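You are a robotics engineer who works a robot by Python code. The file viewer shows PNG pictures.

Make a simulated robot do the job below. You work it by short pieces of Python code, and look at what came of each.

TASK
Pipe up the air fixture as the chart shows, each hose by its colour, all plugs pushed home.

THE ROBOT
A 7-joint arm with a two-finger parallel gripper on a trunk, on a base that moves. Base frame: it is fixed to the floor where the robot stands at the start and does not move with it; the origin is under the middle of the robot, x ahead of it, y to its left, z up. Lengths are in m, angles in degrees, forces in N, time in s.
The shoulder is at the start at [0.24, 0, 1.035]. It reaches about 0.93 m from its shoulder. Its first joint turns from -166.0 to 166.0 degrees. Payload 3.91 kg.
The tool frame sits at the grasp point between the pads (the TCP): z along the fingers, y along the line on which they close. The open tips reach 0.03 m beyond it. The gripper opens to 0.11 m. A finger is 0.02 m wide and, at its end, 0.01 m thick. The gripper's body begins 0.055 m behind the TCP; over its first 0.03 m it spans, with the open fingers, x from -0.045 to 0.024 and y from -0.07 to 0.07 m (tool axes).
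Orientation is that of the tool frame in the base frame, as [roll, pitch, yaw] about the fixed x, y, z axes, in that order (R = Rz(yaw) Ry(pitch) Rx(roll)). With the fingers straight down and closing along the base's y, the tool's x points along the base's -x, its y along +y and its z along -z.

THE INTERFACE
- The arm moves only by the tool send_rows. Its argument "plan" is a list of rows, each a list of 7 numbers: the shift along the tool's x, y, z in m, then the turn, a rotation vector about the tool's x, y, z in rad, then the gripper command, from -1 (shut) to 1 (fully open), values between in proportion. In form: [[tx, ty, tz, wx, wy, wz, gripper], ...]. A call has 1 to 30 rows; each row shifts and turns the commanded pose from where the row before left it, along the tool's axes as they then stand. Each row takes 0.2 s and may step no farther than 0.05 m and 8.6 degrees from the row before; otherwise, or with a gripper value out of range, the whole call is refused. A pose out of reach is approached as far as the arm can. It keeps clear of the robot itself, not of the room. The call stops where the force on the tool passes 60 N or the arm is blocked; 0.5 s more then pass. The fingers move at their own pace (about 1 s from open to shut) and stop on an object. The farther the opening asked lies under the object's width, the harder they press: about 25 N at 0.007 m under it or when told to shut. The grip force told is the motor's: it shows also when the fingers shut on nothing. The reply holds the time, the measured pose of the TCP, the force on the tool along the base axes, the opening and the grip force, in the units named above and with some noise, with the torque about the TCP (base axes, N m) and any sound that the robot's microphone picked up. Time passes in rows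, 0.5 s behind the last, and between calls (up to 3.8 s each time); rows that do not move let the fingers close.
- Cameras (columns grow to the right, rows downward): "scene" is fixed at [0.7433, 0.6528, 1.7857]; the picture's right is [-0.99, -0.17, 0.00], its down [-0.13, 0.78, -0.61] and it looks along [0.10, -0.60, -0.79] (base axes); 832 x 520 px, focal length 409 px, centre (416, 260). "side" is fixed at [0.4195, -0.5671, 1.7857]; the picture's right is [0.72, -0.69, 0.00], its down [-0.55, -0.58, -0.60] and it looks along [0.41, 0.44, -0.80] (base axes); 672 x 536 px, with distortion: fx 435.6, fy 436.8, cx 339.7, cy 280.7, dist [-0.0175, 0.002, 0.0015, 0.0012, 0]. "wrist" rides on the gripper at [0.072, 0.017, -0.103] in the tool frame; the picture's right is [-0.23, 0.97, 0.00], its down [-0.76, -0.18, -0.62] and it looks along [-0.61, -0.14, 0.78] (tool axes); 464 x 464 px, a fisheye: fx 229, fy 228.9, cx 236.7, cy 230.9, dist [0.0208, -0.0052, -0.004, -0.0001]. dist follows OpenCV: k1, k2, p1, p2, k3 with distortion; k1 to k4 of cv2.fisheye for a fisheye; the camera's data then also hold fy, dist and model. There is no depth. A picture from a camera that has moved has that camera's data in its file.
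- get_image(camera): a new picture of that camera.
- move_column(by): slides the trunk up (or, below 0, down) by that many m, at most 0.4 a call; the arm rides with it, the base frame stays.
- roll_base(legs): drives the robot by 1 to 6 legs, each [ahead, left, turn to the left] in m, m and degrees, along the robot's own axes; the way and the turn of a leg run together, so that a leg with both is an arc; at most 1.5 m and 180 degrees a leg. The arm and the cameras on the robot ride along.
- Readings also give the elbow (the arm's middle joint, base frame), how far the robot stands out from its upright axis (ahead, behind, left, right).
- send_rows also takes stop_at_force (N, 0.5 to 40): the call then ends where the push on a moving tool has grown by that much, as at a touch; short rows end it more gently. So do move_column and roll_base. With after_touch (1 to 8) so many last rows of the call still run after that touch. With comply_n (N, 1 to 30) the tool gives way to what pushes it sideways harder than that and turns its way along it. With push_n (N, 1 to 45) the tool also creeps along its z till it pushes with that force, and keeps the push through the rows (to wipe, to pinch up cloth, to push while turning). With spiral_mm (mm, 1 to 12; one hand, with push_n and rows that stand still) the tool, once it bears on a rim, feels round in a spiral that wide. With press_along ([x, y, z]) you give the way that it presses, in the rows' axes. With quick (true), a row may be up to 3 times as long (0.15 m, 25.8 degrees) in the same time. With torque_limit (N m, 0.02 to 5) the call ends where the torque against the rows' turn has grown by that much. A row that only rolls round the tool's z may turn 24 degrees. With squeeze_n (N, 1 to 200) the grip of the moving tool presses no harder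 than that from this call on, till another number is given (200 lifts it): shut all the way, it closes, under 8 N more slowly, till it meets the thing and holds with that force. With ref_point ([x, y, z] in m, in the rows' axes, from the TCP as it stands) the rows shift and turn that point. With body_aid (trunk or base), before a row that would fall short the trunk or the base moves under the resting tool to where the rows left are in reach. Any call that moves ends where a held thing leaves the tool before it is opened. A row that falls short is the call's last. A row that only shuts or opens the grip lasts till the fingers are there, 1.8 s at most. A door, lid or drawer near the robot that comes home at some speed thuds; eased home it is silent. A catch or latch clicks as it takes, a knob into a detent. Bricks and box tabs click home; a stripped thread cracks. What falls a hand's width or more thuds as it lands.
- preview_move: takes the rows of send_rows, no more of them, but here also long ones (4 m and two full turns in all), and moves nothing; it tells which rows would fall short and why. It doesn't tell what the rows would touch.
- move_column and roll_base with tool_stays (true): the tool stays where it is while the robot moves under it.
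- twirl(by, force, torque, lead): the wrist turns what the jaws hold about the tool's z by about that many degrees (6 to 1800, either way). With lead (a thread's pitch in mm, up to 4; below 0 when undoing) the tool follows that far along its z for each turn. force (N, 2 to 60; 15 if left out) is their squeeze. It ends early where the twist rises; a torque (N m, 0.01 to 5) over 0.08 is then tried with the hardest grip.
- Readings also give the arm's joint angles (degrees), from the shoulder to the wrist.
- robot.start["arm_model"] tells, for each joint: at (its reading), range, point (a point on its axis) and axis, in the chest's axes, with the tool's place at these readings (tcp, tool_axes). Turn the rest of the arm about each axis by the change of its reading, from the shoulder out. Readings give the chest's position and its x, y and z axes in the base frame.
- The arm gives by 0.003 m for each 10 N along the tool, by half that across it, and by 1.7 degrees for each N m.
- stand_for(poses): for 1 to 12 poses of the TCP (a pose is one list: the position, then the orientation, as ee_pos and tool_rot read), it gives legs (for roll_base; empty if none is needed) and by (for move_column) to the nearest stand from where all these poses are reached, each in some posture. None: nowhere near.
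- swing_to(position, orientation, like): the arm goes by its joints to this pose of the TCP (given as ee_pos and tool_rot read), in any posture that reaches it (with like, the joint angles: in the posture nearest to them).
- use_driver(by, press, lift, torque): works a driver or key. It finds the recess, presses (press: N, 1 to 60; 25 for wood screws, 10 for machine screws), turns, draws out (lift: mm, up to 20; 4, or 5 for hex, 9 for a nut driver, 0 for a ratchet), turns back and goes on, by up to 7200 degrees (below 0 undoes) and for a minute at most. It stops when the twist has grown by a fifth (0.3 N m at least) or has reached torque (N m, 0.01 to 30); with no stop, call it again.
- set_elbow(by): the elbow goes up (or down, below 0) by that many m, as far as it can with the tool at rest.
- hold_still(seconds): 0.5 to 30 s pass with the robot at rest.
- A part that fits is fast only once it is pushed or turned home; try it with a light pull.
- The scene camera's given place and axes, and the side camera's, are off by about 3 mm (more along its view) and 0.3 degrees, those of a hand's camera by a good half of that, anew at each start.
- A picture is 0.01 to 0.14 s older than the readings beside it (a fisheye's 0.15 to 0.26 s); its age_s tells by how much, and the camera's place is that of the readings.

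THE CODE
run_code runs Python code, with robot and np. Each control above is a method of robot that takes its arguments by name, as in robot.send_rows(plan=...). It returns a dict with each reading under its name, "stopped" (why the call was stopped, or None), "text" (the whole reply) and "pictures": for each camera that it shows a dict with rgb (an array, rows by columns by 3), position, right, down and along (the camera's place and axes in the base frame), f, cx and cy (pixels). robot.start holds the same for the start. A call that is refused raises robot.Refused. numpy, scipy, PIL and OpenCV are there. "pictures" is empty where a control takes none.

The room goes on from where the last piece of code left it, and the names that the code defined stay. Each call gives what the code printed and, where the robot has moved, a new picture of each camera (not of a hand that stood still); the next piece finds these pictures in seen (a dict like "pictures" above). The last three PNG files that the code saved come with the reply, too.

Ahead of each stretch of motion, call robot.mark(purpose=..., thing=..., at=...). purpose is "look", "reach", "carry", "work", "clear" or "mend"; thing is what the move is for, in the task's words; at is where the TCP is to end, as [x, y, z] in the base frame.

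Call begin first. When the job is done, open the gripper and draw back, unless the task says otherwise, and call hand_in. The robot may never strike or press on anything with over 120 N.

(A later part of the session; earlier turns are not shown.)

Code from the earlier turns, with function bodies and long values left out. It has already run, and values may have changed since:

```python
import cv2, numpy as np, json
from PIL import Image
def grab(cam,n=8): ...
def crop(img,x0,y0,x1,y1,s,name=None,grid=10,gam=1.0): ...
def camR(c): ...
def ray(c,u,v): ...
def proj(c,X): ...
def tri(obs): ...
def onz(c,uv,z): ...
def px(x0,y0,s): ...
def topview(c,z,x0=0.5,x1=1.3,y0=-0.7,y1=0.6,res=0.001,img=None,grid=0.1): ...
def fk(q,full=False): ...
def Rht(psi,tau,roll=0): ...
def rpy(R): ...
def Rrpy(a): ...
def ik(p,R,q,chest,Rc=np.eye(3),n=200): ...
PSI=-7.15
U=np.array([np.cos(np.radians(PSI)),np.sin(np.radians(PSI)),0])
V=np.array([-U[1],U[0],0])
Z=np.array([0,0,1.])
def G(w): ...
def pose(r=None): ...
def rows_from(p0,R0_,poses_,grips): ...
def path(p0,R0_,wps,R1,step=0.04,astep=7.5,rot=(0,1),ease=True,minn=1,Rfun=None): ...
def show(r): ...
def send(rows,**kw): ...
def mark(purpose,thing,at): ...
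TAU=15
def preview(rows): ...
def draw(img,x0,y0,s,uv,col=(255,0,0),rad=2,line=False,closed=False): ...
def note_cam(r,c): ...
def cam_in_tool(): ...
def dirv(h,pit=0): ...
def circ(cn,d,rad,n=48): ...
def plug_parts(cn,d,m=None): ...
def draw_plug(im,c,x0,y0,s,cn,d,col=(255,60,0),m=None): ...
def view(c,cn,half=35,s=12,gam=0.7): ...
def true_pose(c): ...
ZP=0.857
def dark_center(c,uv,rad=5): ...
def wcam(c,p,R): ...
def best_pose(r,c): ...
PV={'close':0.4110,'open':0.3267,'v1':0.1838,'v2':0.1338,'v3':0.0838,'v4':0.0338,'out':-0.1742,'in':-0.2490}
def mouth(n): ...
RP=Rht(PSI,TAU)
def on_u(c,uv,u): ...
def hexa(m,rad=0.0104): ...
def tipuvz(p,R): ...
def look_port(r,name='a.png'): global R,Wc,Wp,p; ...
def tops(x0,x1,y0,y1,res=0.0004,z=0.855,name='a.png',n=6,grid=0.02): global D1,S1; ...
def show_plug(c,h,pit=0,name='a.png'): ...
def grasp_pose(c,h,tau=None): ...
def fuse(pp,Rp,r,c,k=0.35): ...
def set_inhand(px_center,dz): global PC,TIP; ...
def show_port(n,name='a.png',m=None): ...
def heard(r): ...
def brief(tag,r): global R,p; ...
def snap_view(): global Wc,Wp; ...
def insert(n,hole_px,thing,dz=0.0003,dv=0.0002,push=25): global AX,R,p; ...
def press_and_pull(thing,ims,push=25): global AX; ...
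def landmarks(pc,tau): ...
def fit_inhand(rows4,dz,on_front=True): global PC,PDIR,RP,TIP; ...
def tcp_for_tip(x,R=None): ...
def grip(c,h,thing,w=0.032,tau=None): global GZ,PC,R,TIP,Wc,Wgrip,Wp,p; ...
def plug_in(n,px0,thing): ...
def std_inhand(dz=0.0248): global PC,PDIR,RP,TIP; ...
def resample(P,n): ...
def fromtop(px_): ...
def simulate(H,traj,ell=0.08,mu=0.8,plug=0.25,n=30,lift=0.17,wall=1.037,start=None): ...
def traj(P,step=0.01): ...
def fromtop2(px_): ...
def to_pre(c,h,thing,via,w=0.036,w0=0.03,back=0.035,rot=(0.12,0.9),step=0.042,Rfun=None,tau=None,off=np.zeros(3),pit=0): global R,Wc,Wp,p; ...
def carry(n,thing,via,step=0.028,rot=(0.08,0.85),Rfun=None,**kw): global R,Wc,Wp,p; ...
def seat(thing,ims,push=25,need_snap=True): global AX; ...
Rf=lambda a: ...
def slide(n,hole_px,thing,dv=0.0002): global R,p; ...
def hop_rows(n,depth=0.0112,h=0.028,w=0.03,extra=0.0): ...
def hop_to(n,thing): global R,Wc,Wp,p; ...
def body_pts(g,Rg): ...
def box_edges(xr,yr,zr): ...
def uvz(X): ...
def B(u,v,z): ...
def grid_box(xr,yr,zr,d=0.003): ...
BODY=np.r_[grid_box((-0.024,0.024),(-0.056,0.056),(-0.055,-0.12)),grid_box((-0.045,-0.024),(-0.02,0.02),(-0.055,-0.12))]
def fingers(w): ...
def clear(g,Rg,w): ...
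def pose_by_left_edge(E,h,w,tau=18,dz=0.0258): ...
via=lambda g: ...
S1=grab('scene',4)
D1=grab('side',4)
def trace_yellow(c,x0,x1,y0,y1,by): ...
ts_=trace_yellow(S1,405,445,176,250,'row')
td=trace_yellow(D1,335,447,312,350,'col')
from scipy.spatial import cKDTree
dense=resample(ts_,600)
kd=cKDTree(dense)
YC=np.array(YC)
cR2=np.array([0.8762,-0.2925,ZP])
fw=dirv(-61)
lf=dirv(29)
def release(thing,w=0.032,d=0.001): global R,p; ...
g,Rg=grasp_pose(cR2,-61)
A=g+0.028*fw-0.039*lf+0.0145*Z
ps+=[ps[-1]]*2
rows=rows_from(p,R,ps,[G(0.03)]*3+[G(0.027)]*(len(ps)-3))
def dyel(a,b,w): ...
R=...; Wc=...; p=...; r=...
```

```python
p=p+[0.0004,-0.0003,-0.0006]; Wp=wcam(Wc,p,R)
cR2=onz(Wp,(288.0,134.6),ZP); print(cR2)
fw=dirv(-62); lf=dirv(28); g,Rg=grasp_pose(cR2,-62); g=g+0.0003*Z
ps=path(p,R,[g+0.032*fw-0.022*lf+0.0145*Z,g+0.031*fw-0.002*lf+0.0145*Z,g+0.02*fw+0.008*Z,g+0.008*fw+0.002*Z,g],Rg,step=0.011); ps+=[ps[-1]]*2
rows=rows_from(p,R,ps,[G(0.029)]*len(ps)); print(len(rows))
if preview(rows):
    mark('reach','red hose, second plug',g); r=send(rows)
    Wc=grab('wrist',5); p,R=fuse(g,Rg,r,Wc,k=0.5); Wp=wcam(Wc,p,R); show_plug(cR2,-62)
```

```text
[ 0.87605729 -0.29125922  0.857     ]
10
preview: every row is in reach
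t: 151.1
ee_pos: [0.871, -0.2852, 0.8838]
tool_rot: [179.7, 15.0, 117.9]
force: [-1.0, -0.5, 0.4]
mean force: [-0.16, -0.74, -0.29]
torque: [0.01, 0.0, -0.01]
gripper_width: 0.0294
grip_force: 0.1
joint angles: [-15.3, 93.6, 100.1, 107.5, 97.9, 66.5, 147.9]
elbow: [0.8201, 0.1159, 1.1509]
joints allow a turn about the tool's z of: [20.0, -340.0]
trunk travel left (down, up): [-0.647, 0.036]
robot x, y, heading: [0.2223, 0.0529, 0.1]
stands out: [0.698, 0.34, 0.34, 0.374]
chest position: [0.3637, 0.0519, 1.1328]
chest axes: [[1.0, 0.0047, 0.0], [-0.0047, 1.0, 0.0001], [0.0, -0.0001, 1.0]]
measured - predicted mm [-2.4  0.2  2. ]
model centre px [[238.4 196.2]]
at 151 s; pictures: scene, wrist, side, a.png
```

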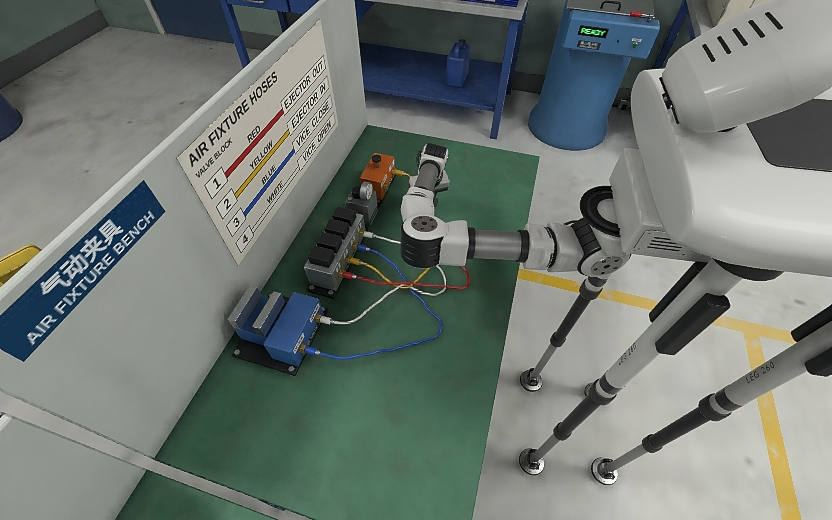

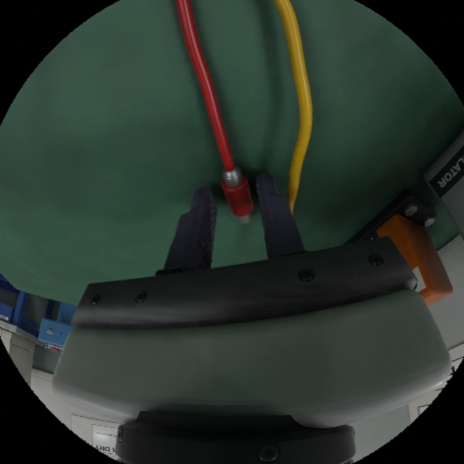

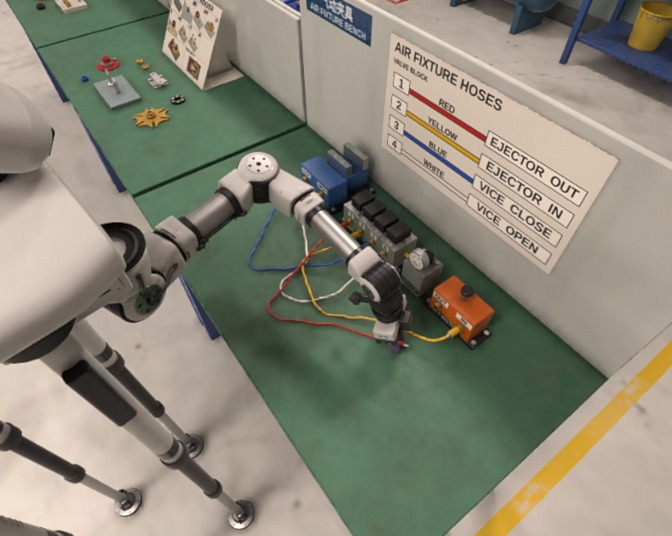

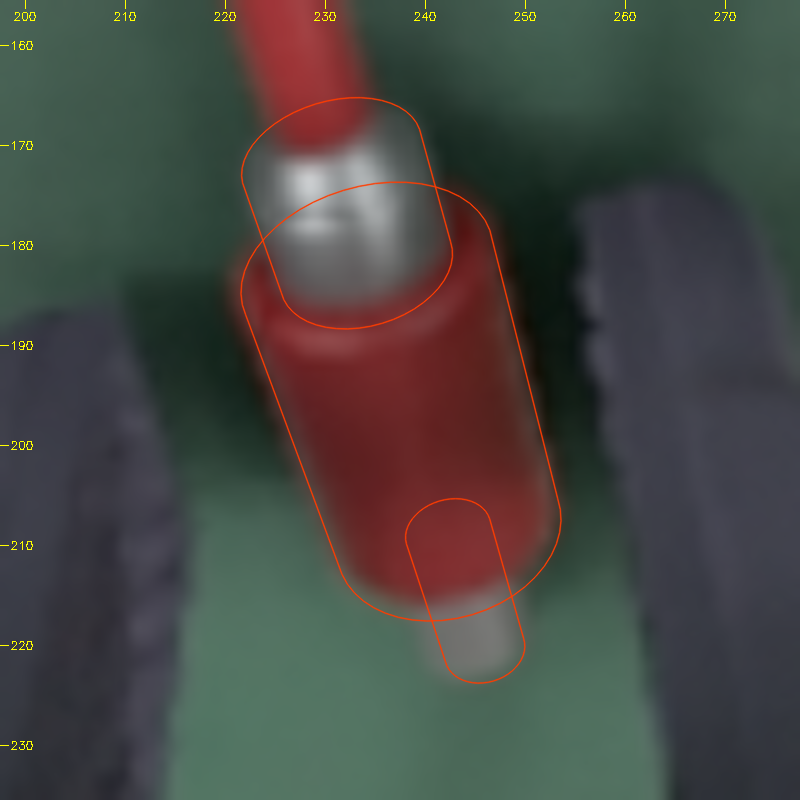

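```python
p=np.array([p[0],p[1],0.8834]); d=-0.0018*Z+0.001*R[:,1]
mark('reach','red hose, second plug',p+d)
r=send([[*map(float,R.T@d),0,0,0,G(0.026)],[0,0,0,0,0,0,-1]])
Wc=grab('wrist',5); p,R=fuse(p+d,R,r,Wc,k=0.4); Wp=wcam(Wc,p,R); GZ=(p[2]-ZP)/(-R[2,2]); print(p,GZ)
crop(Wc['f32'],205,160,275,235,12,'a.png',grid=5,gam=0.55)
```

```text
t: 151.8
ee_pos: [0.873, -0.2837, 0.8834]
tool_rot: [179.7, 15.0, 117.9]
force: [-0.4, -1.6, 1.2]
torque: [-0.02, -0.02, -0.04]
gripper_width: 0.0146
grip_force: 25.2
joint angles: [-15.4, 93.4, 100.3, 107.5, 98.0, 66.4, 148.1]
elbow: [0.8185, 0.1163, 1.148]
joints allow a turn about the tool's z of: [20.0, -340.0]
trunk travel left (down, up): [-0.647, 0.036]
robot x, y, heading: [0.2223, 0.0529, 0.1]
stands out: [0.699, 0.34, 0.34, 0.373]
chest position: [0.3637, 0.0519, 1.1328]
chest axes: [[1.0, 0.0047, 0.0001], [-0.0047, 1.0, 0.0], [-0.0001, 0.0, 1.0]]
measured - predicted mm [0.4 0.5 1.4]
[ 0.87278875 -0.28470912  0.8821646 ] 0.026053326775926203
at 152 s; pictures: scene, wrist, side, a.png
```

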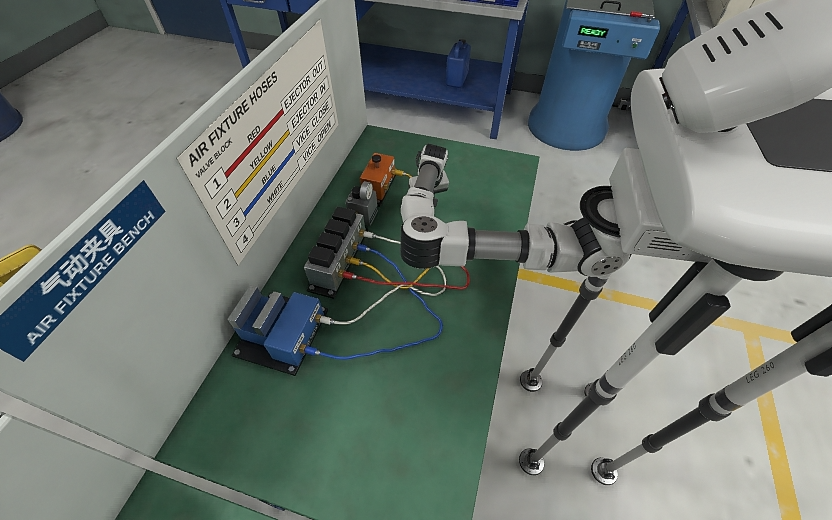

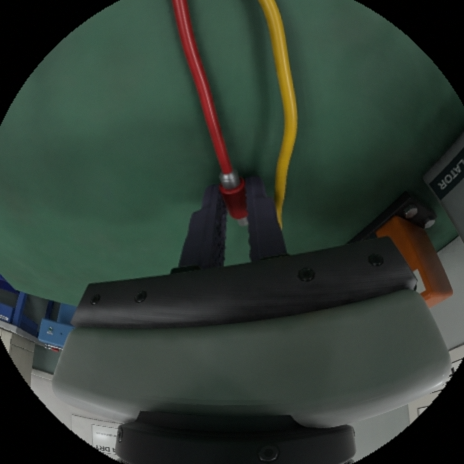

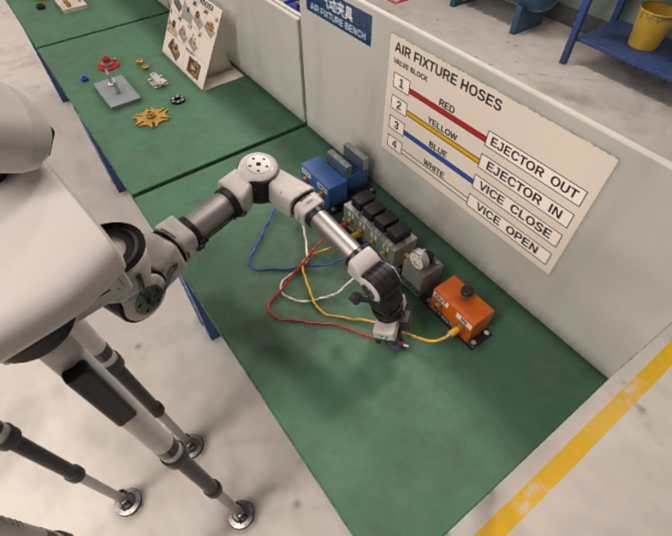

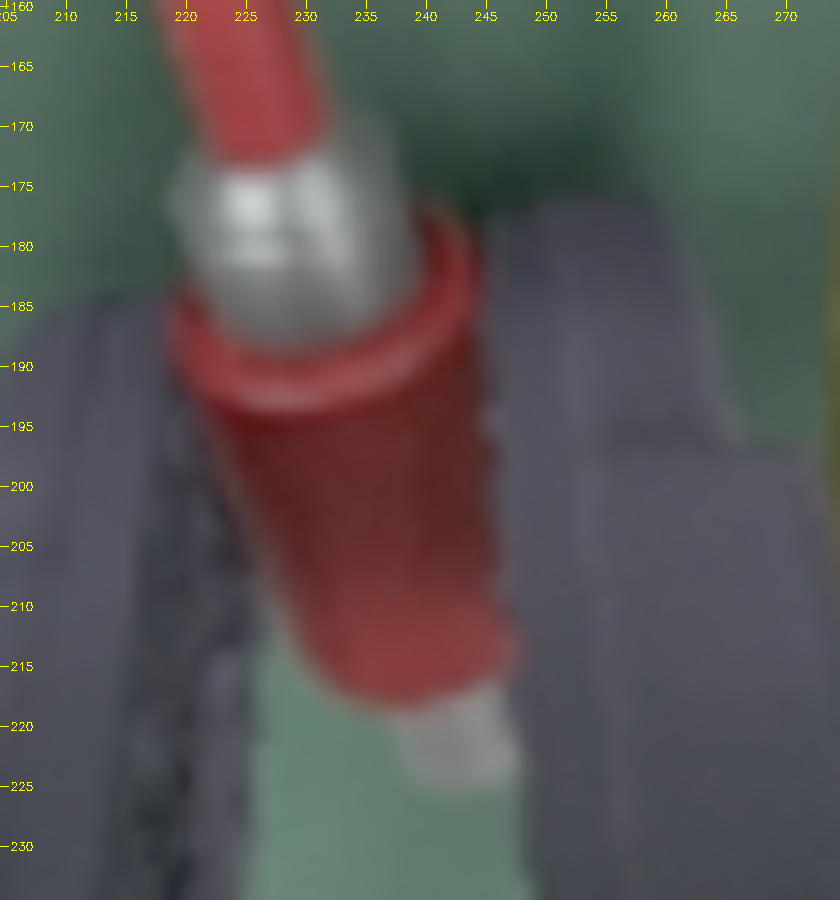

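```python
fit_inhand([173.3,189.3,218.5,225.7],0.0260)
PV['out']=-0.1733
goal=tcp_for_tip(mouth('out')-0.018*U+0.005*V)
ps=path(p,R,[p-0.02*lf+0.012*Z,p-0.027*lf+0.04*Z,p-0.008*lf+0.06*Z,goal-0.03*U+0.012*Z,goal],RP,step=0.02,astep=6.5,rot=(0.25,0.9)); ps+=[ps[-1]]*2
rows=rows_from(p,R,ps,[-1]*len(ps)); print(len(rows),[round(dyel(a,b,0.015)*1000) for a,b in ps])
if preview(rows):
    mark('carry','red hose, second plug to EJECTOR OUT',goal); r=send(rows)
    Wc=grab('wrist',5); p,R=fuse(goal,RP,r,Wc,k=0.5); Wp=wcam(Wc,p,R); show_port('out')
```

```text
PC [-0.0013  0.      0.0263] nose-down -0.4 res [-0.   -0.    0.03 -0.02]
15 [0, 7, 17, 27, 34, 37, 34, 31, 27, 27, 33, 43, 45, 45, 45]
preview: every row is in reach
t: 154.9
ee_pos: [0.9443, -0.2871, 0.9219]
tool_rot: [-179.8, 14.6, 173.0]
force: [-0.5, 0.3, -0.3]
mean force: [0.05, -0.13, 0.1]
torque: [0.01, -0.02, -0.04]
gripper_width: 0.0146
grip_force: 25.3
joint angles: [-7.8, 98.4, 99.7, 93.6, 96.6, 76.9, 99.9]
elbow: [0.8205, 0.069, 1.1789]
joints allow a turn about the tool's z of: [70.0, -290.0]
trunk travel left (down, up): [-0.647, 0.036]
robot x, y, heading: [0.2223, 0.0529, 0.1]
stands out: [0.75, 0.34, 0.34, 0.4]
chest position: [0.3637, 0.0519, 1.1328]
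chest axes: [[1.0, 0.0047, 0.0], [-0.0047, 1.0, 0.0001], [0.0, -0.0001, 1.0]]
measured - predicted mm [-0.2  0.5  0.5]
mouth px [[242.3 237.3]] tip [-0.0181 -0.1681  0.897 ]
at 155 s; pictures: scene, wrist, side, a.png
```

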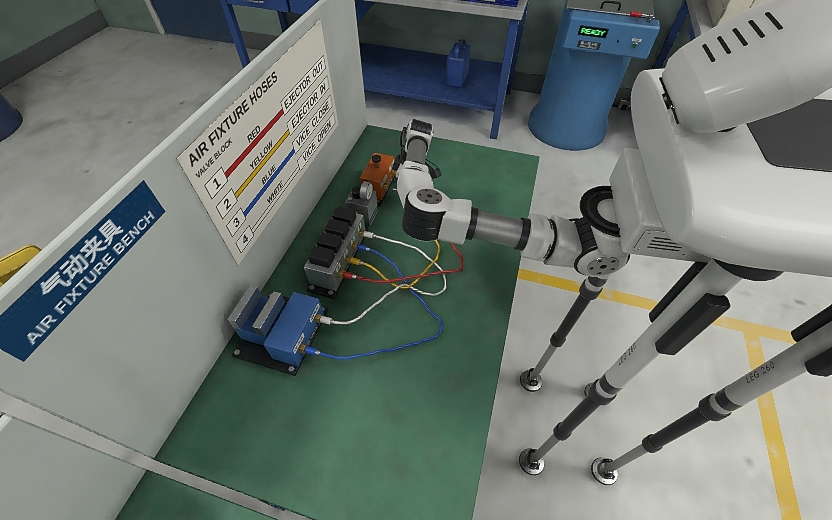

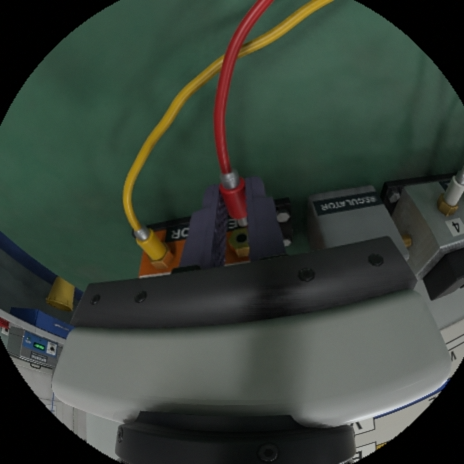

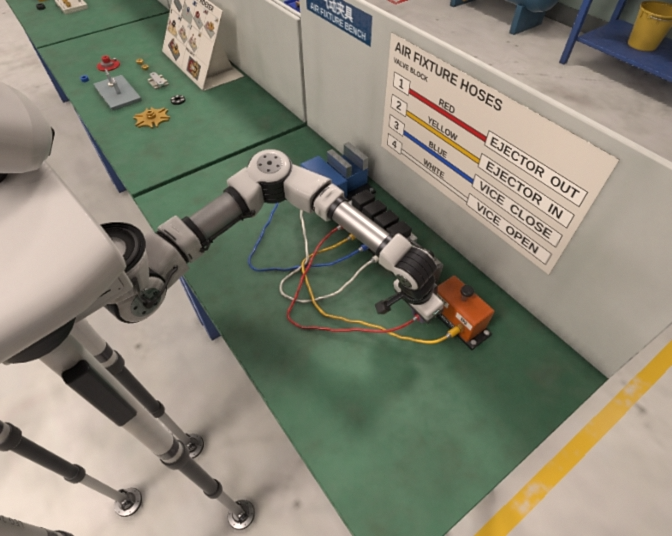

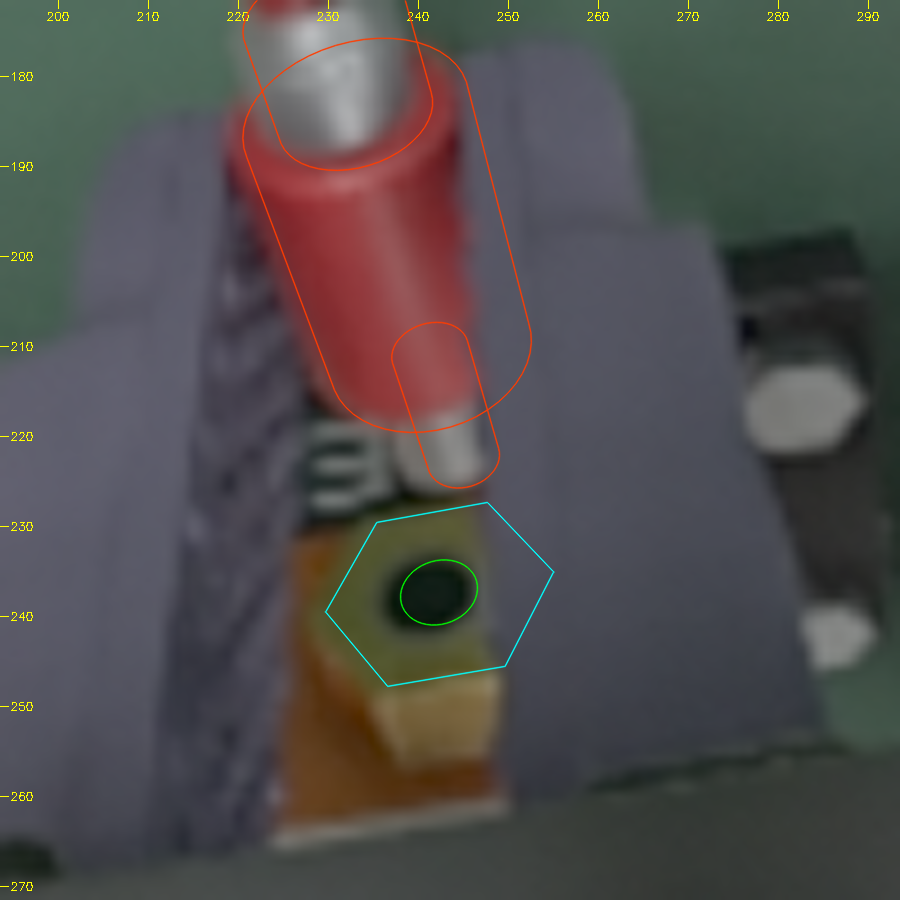

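```python
plug_in('out',(241.4,237.4),'red hose, second plug into EJECTOR OUT')
crop(grab('wrist',5)['f32'],100,170,280,280,6,'b.png',grid=0,gam=0.6)
```

```text
[241.  237.7]
mouth seen v,z -0.1744 0.897
preview: every row is in reach
slide tip [ 0.0097 -0.1735  0.8969] F uvz [-0.4  2.9  1.9] rot [179.7, 14.6, 173.2] w 0.0146 [] stopped in row 7: the force on the tool changed by as much as was asked; the commanded pose now lies on the row's line, as far along as the tool got
press tip [ 0.0149 -0.1727  0.8968] F uvz [-22.4   7.7   2.3] rot [179.7, 13.3, 173.0] w 0.0147 ['heard: snap'] None
ease tip [ 0.0149 -0.1726  0.897 ] F uvz [-0.4  2.3  1.1] rot [180.0, 14.4, 173.1] w 0.0146 [] None
pull tip [ 0.0159 -0.1738  0.8972] F uvz [ 5.   0.8 -0.6] rot [180.0, 14.9, 173.1] w 0.0146 [] None
at 160 s; pictures: scene, wrist, side, a.png, b.png
```

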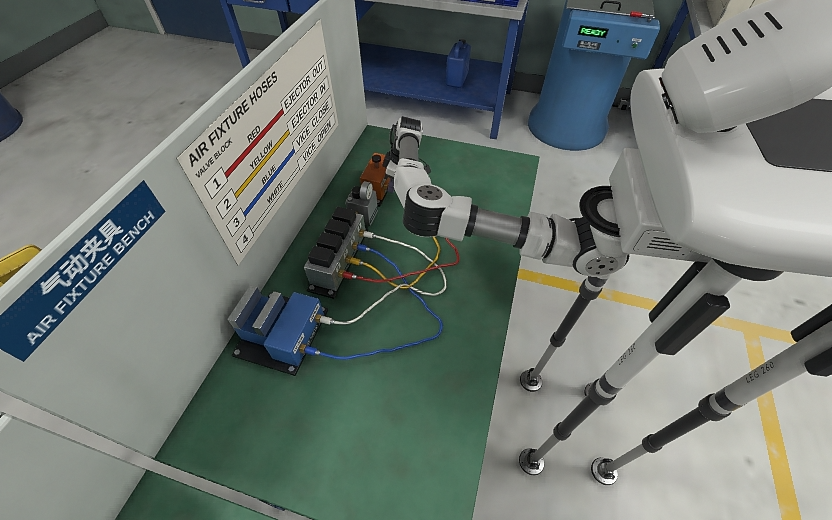

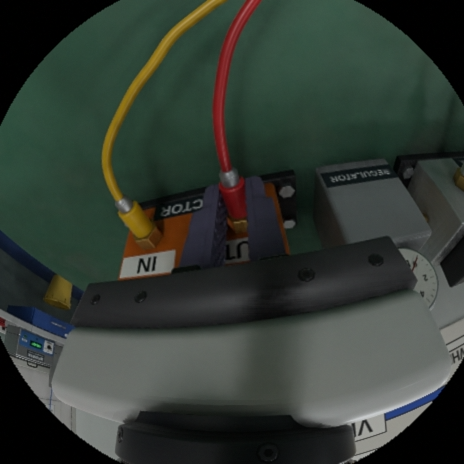

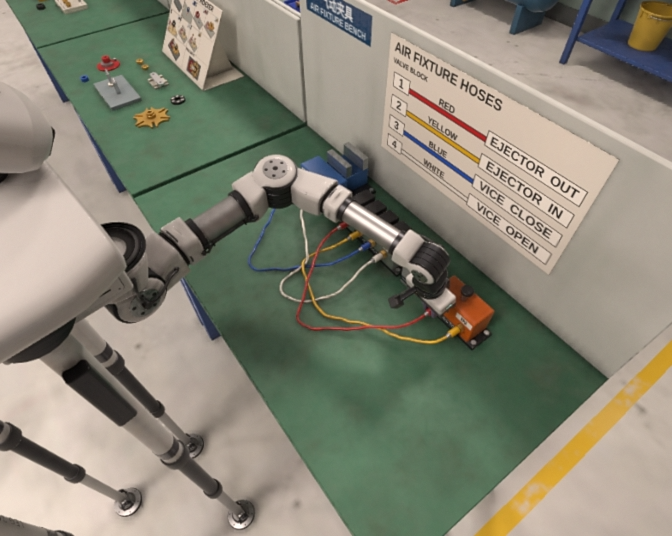

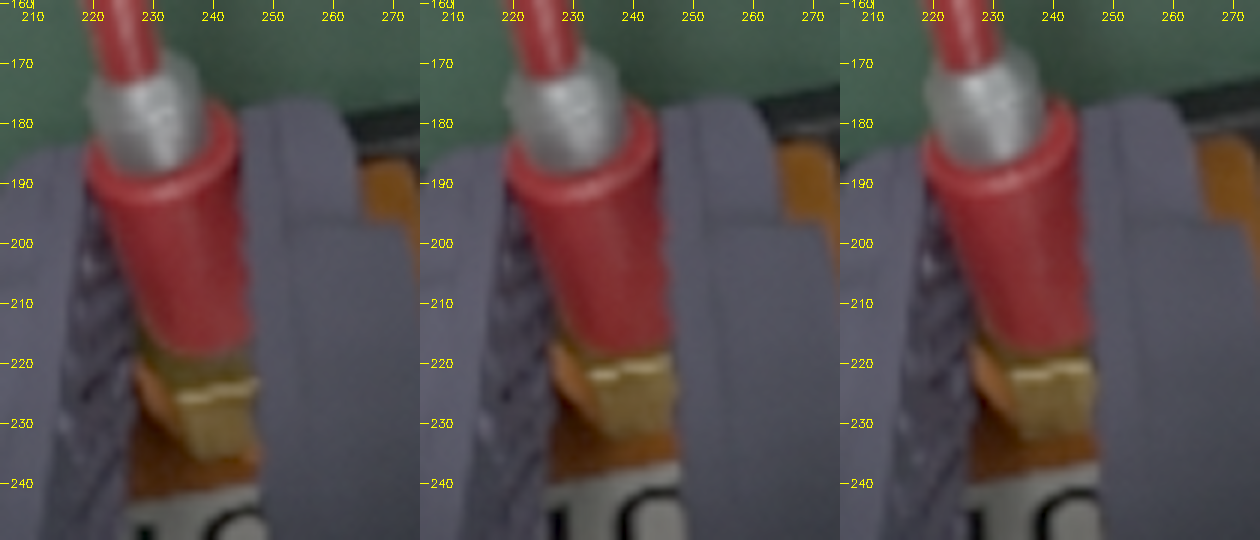

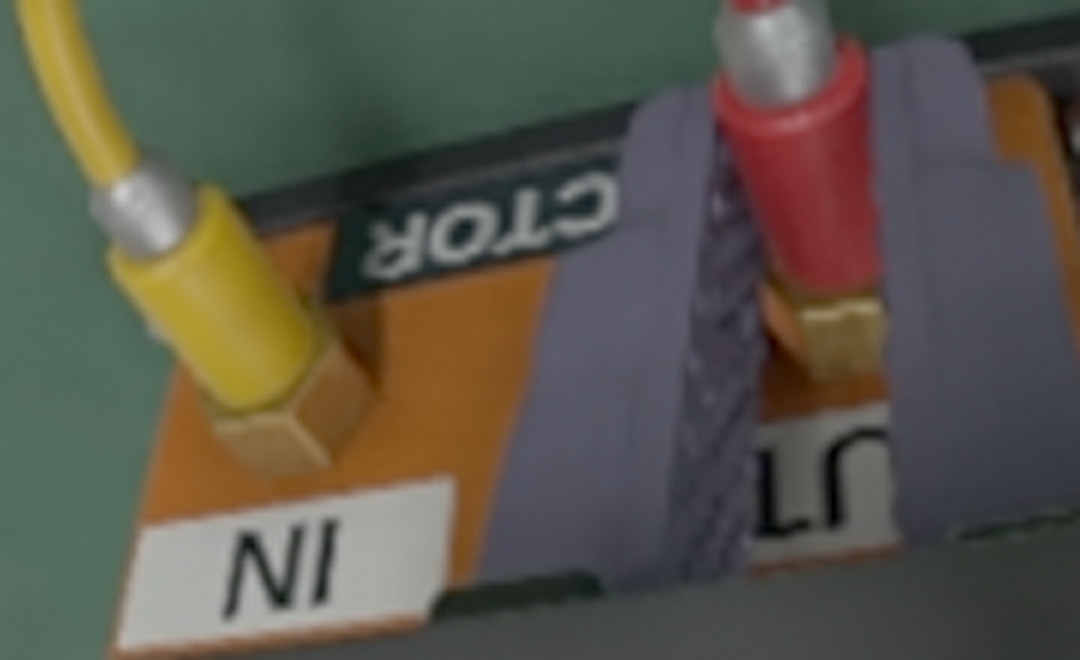

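```python
r=release('red hose, second plug',w=0.032)
if r['gripper_width']>0.028:
    e=np.array([0.87,-0.20,1.07]); Re=Rht(PSI,TAU)
    ps=path(p,R,[p-0.03*R[:,2]-0.002*U,p-0.035*U+0.01*V+0.085*Z,e],Re,step=0.03); ps+=[ps[-1]]*2; n=len(ps)
    rows=rows_from(p,R,ps,[G(0.032)]*3+[1.0]*(n-3))
    if preview(rows):
        mark('clear','air fixture',e); r=send(rows)
        Wc=grab('wrist',8); S1=grab('scene',10); D1=grab('side',10)
        Image.fromarray(crop(Wc['f32'],100,150,440,290,4,None,grid=0,gam=0.65)[::-1,::-1]).save('a.png')
        crop(D1['f32'],280,160,480,350,6,'b.png',grid=0,gam=0.75); crop(S1['f32'],285,215,400,365,8,'c.png',grid=0,gam=0.75)
```

```text
released tip [ 0.0134 -0.1753  0.8978] F uvz [-0.1  0.4 -0.1] rot [180.0, 14.9, 173.1] w 0.0312 [] None
preview: every row is in reach
t: 163.1
ee_pos: [0.8721, -0.1985, 1.0679]
tool_rot: [180.0, 14.8, 172.9]
force: [-1.0, 0.3, 0.0]
mean force: [0.01, 0.21, 0.1]
torque: [0.03, -0.07, 0.04]
gripper_width: 0.1098
grip_force: 0.0
joint angles: [-25.1, 107.9, 80.5, 113.8, 84.5, 89.4, 97.1]
elbow: [0.7858, 0.1683, 1.2493]
joints allow a turn about the tool's z of: [70.0, -270.0]
trunk travel left (down, up): [-0.647, 0.035]
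robot x, y, heading: [0.2223, 0.0529, 0.1]
stands out: [0.677, 0.34, 0.34, 0.34]
chest position: [0.3651, 0.0515, 1.1328]
chest axes: [[1.0, 0.0047, -0.0001], [-0.0047, 1.0, 0.0001], [0.0001, -0.0001, 1.0]]
at 163 s; pictures: scene, wrist, side, a.png, b.png, c.png
```

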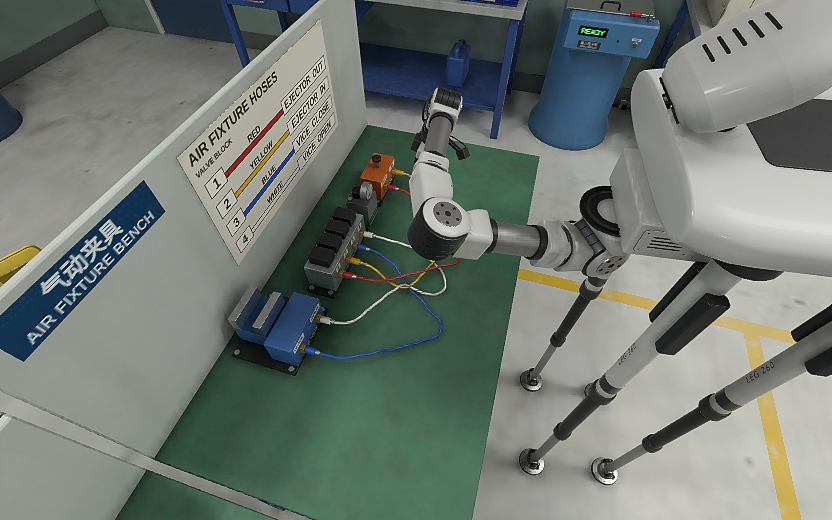

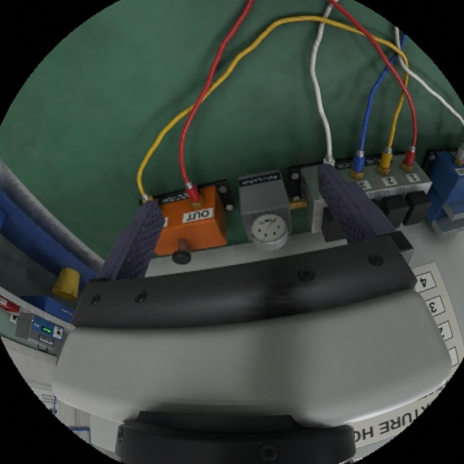

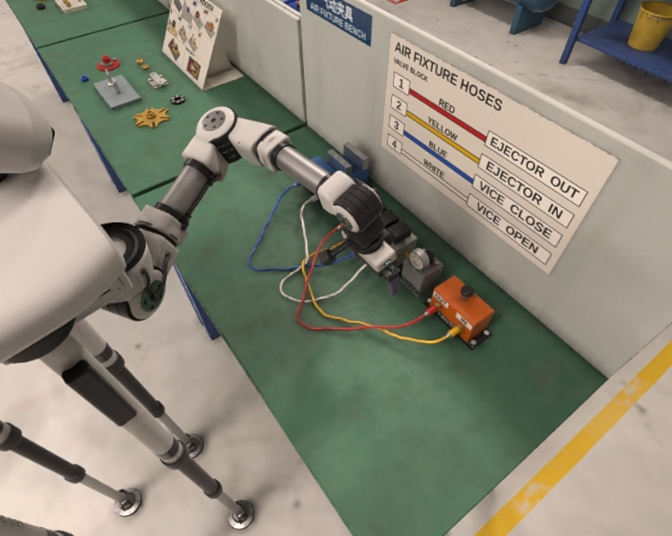

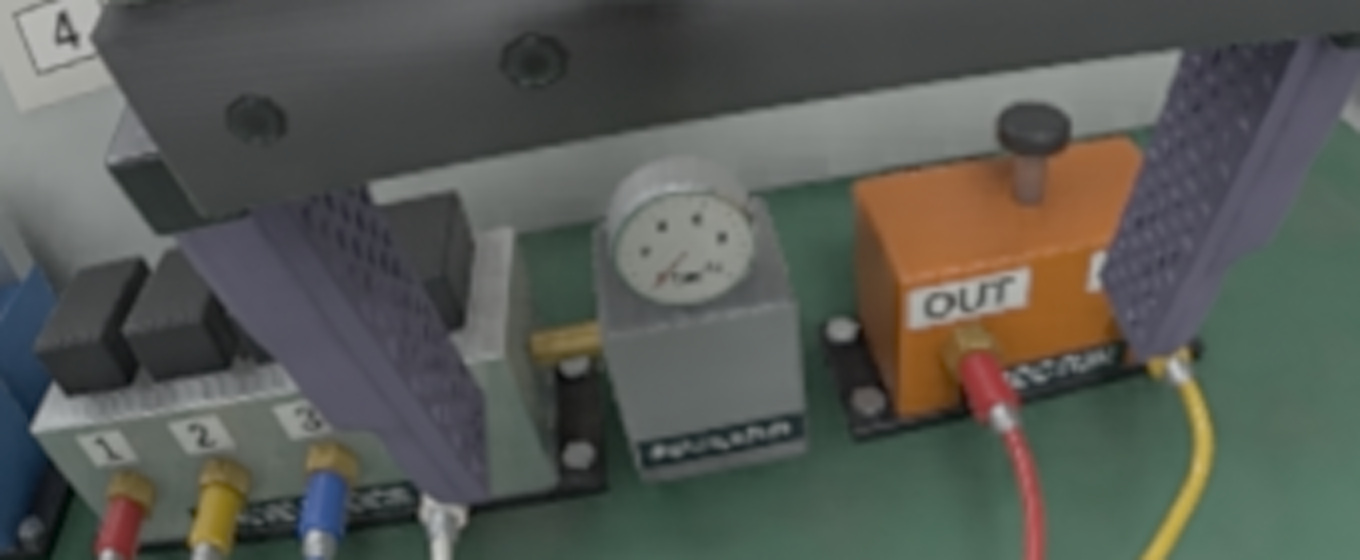

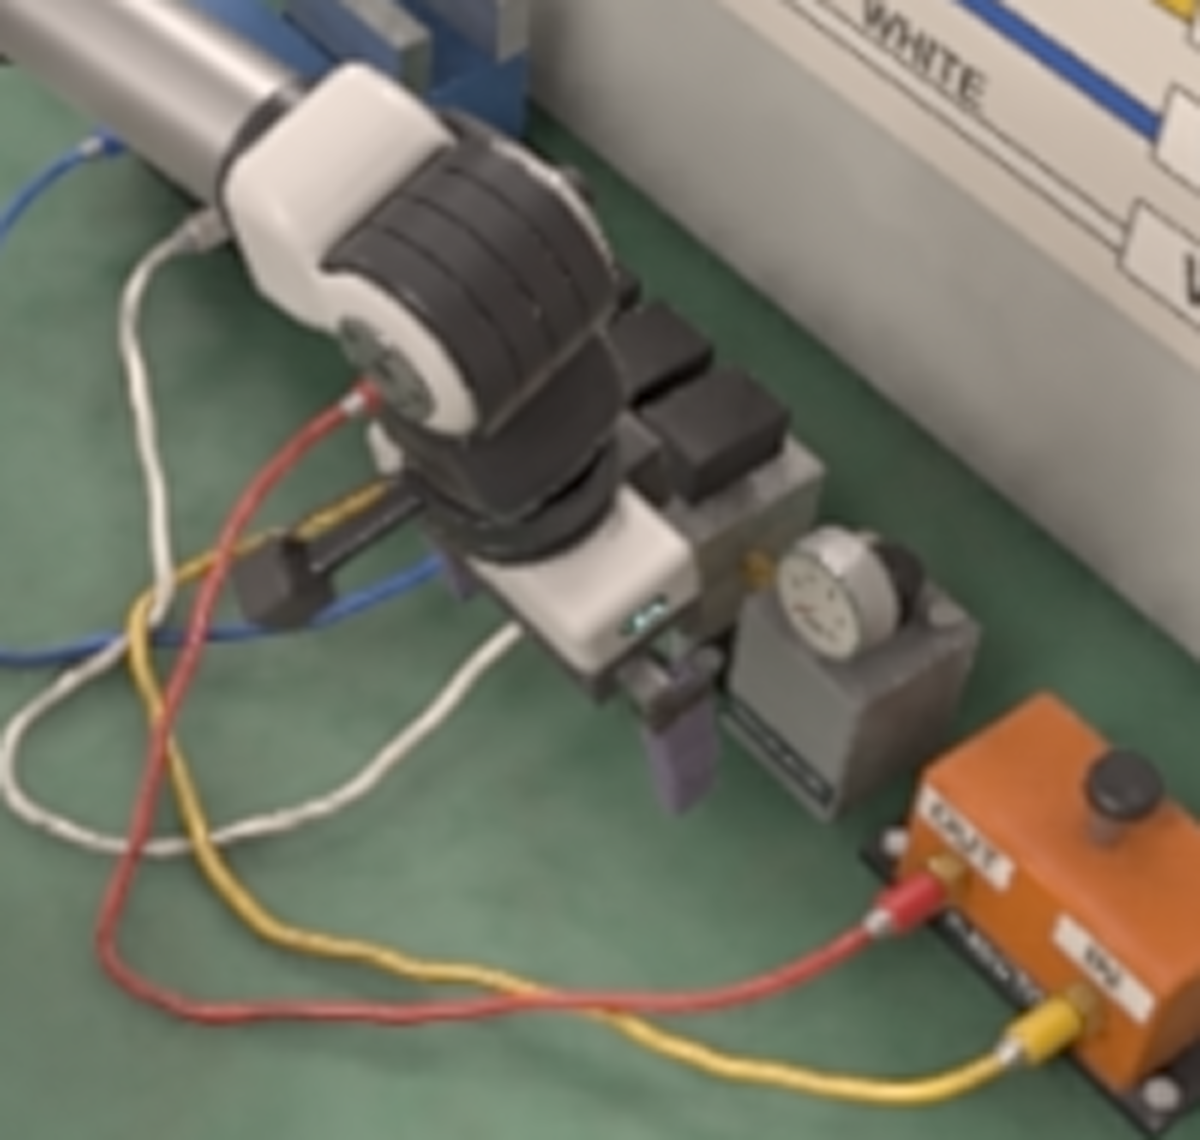

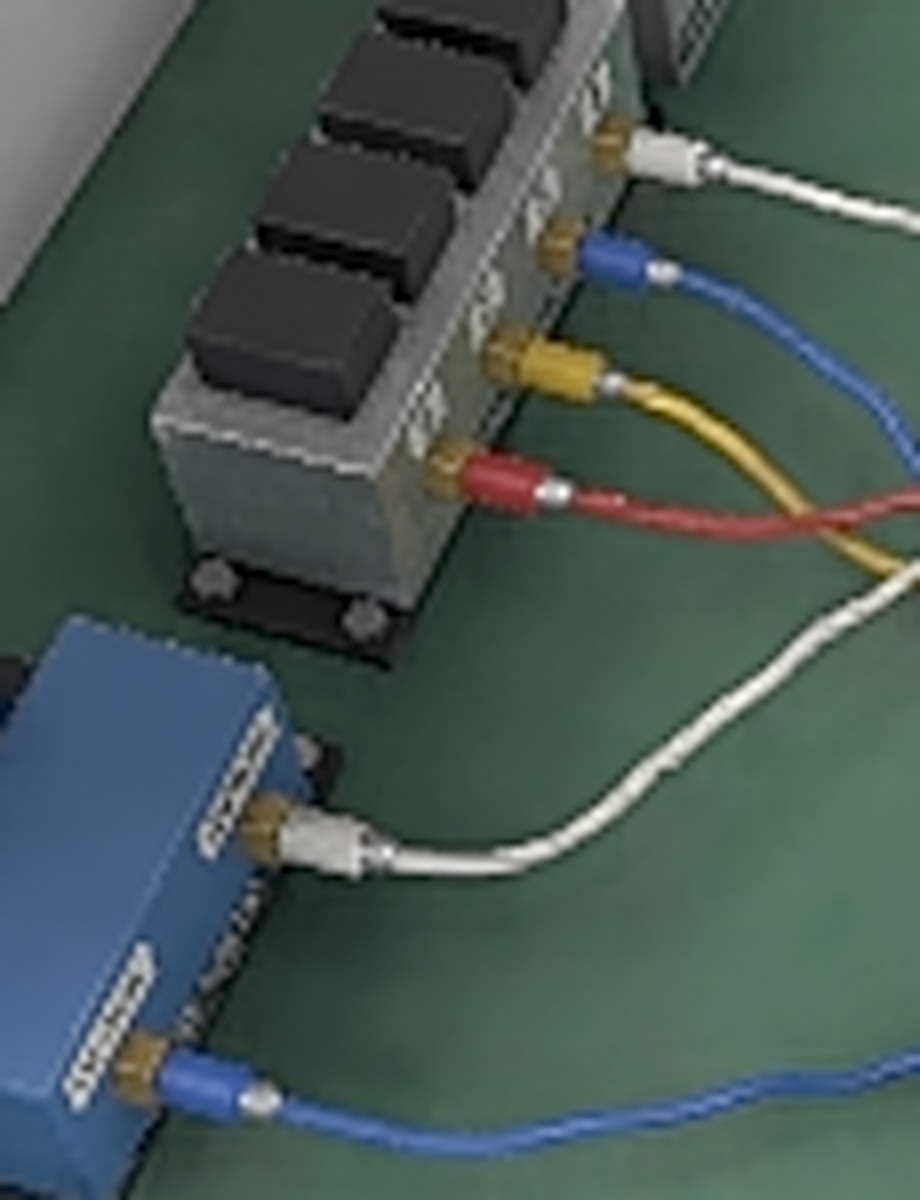

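Request:
hand_in()

```text
Handed in.
```

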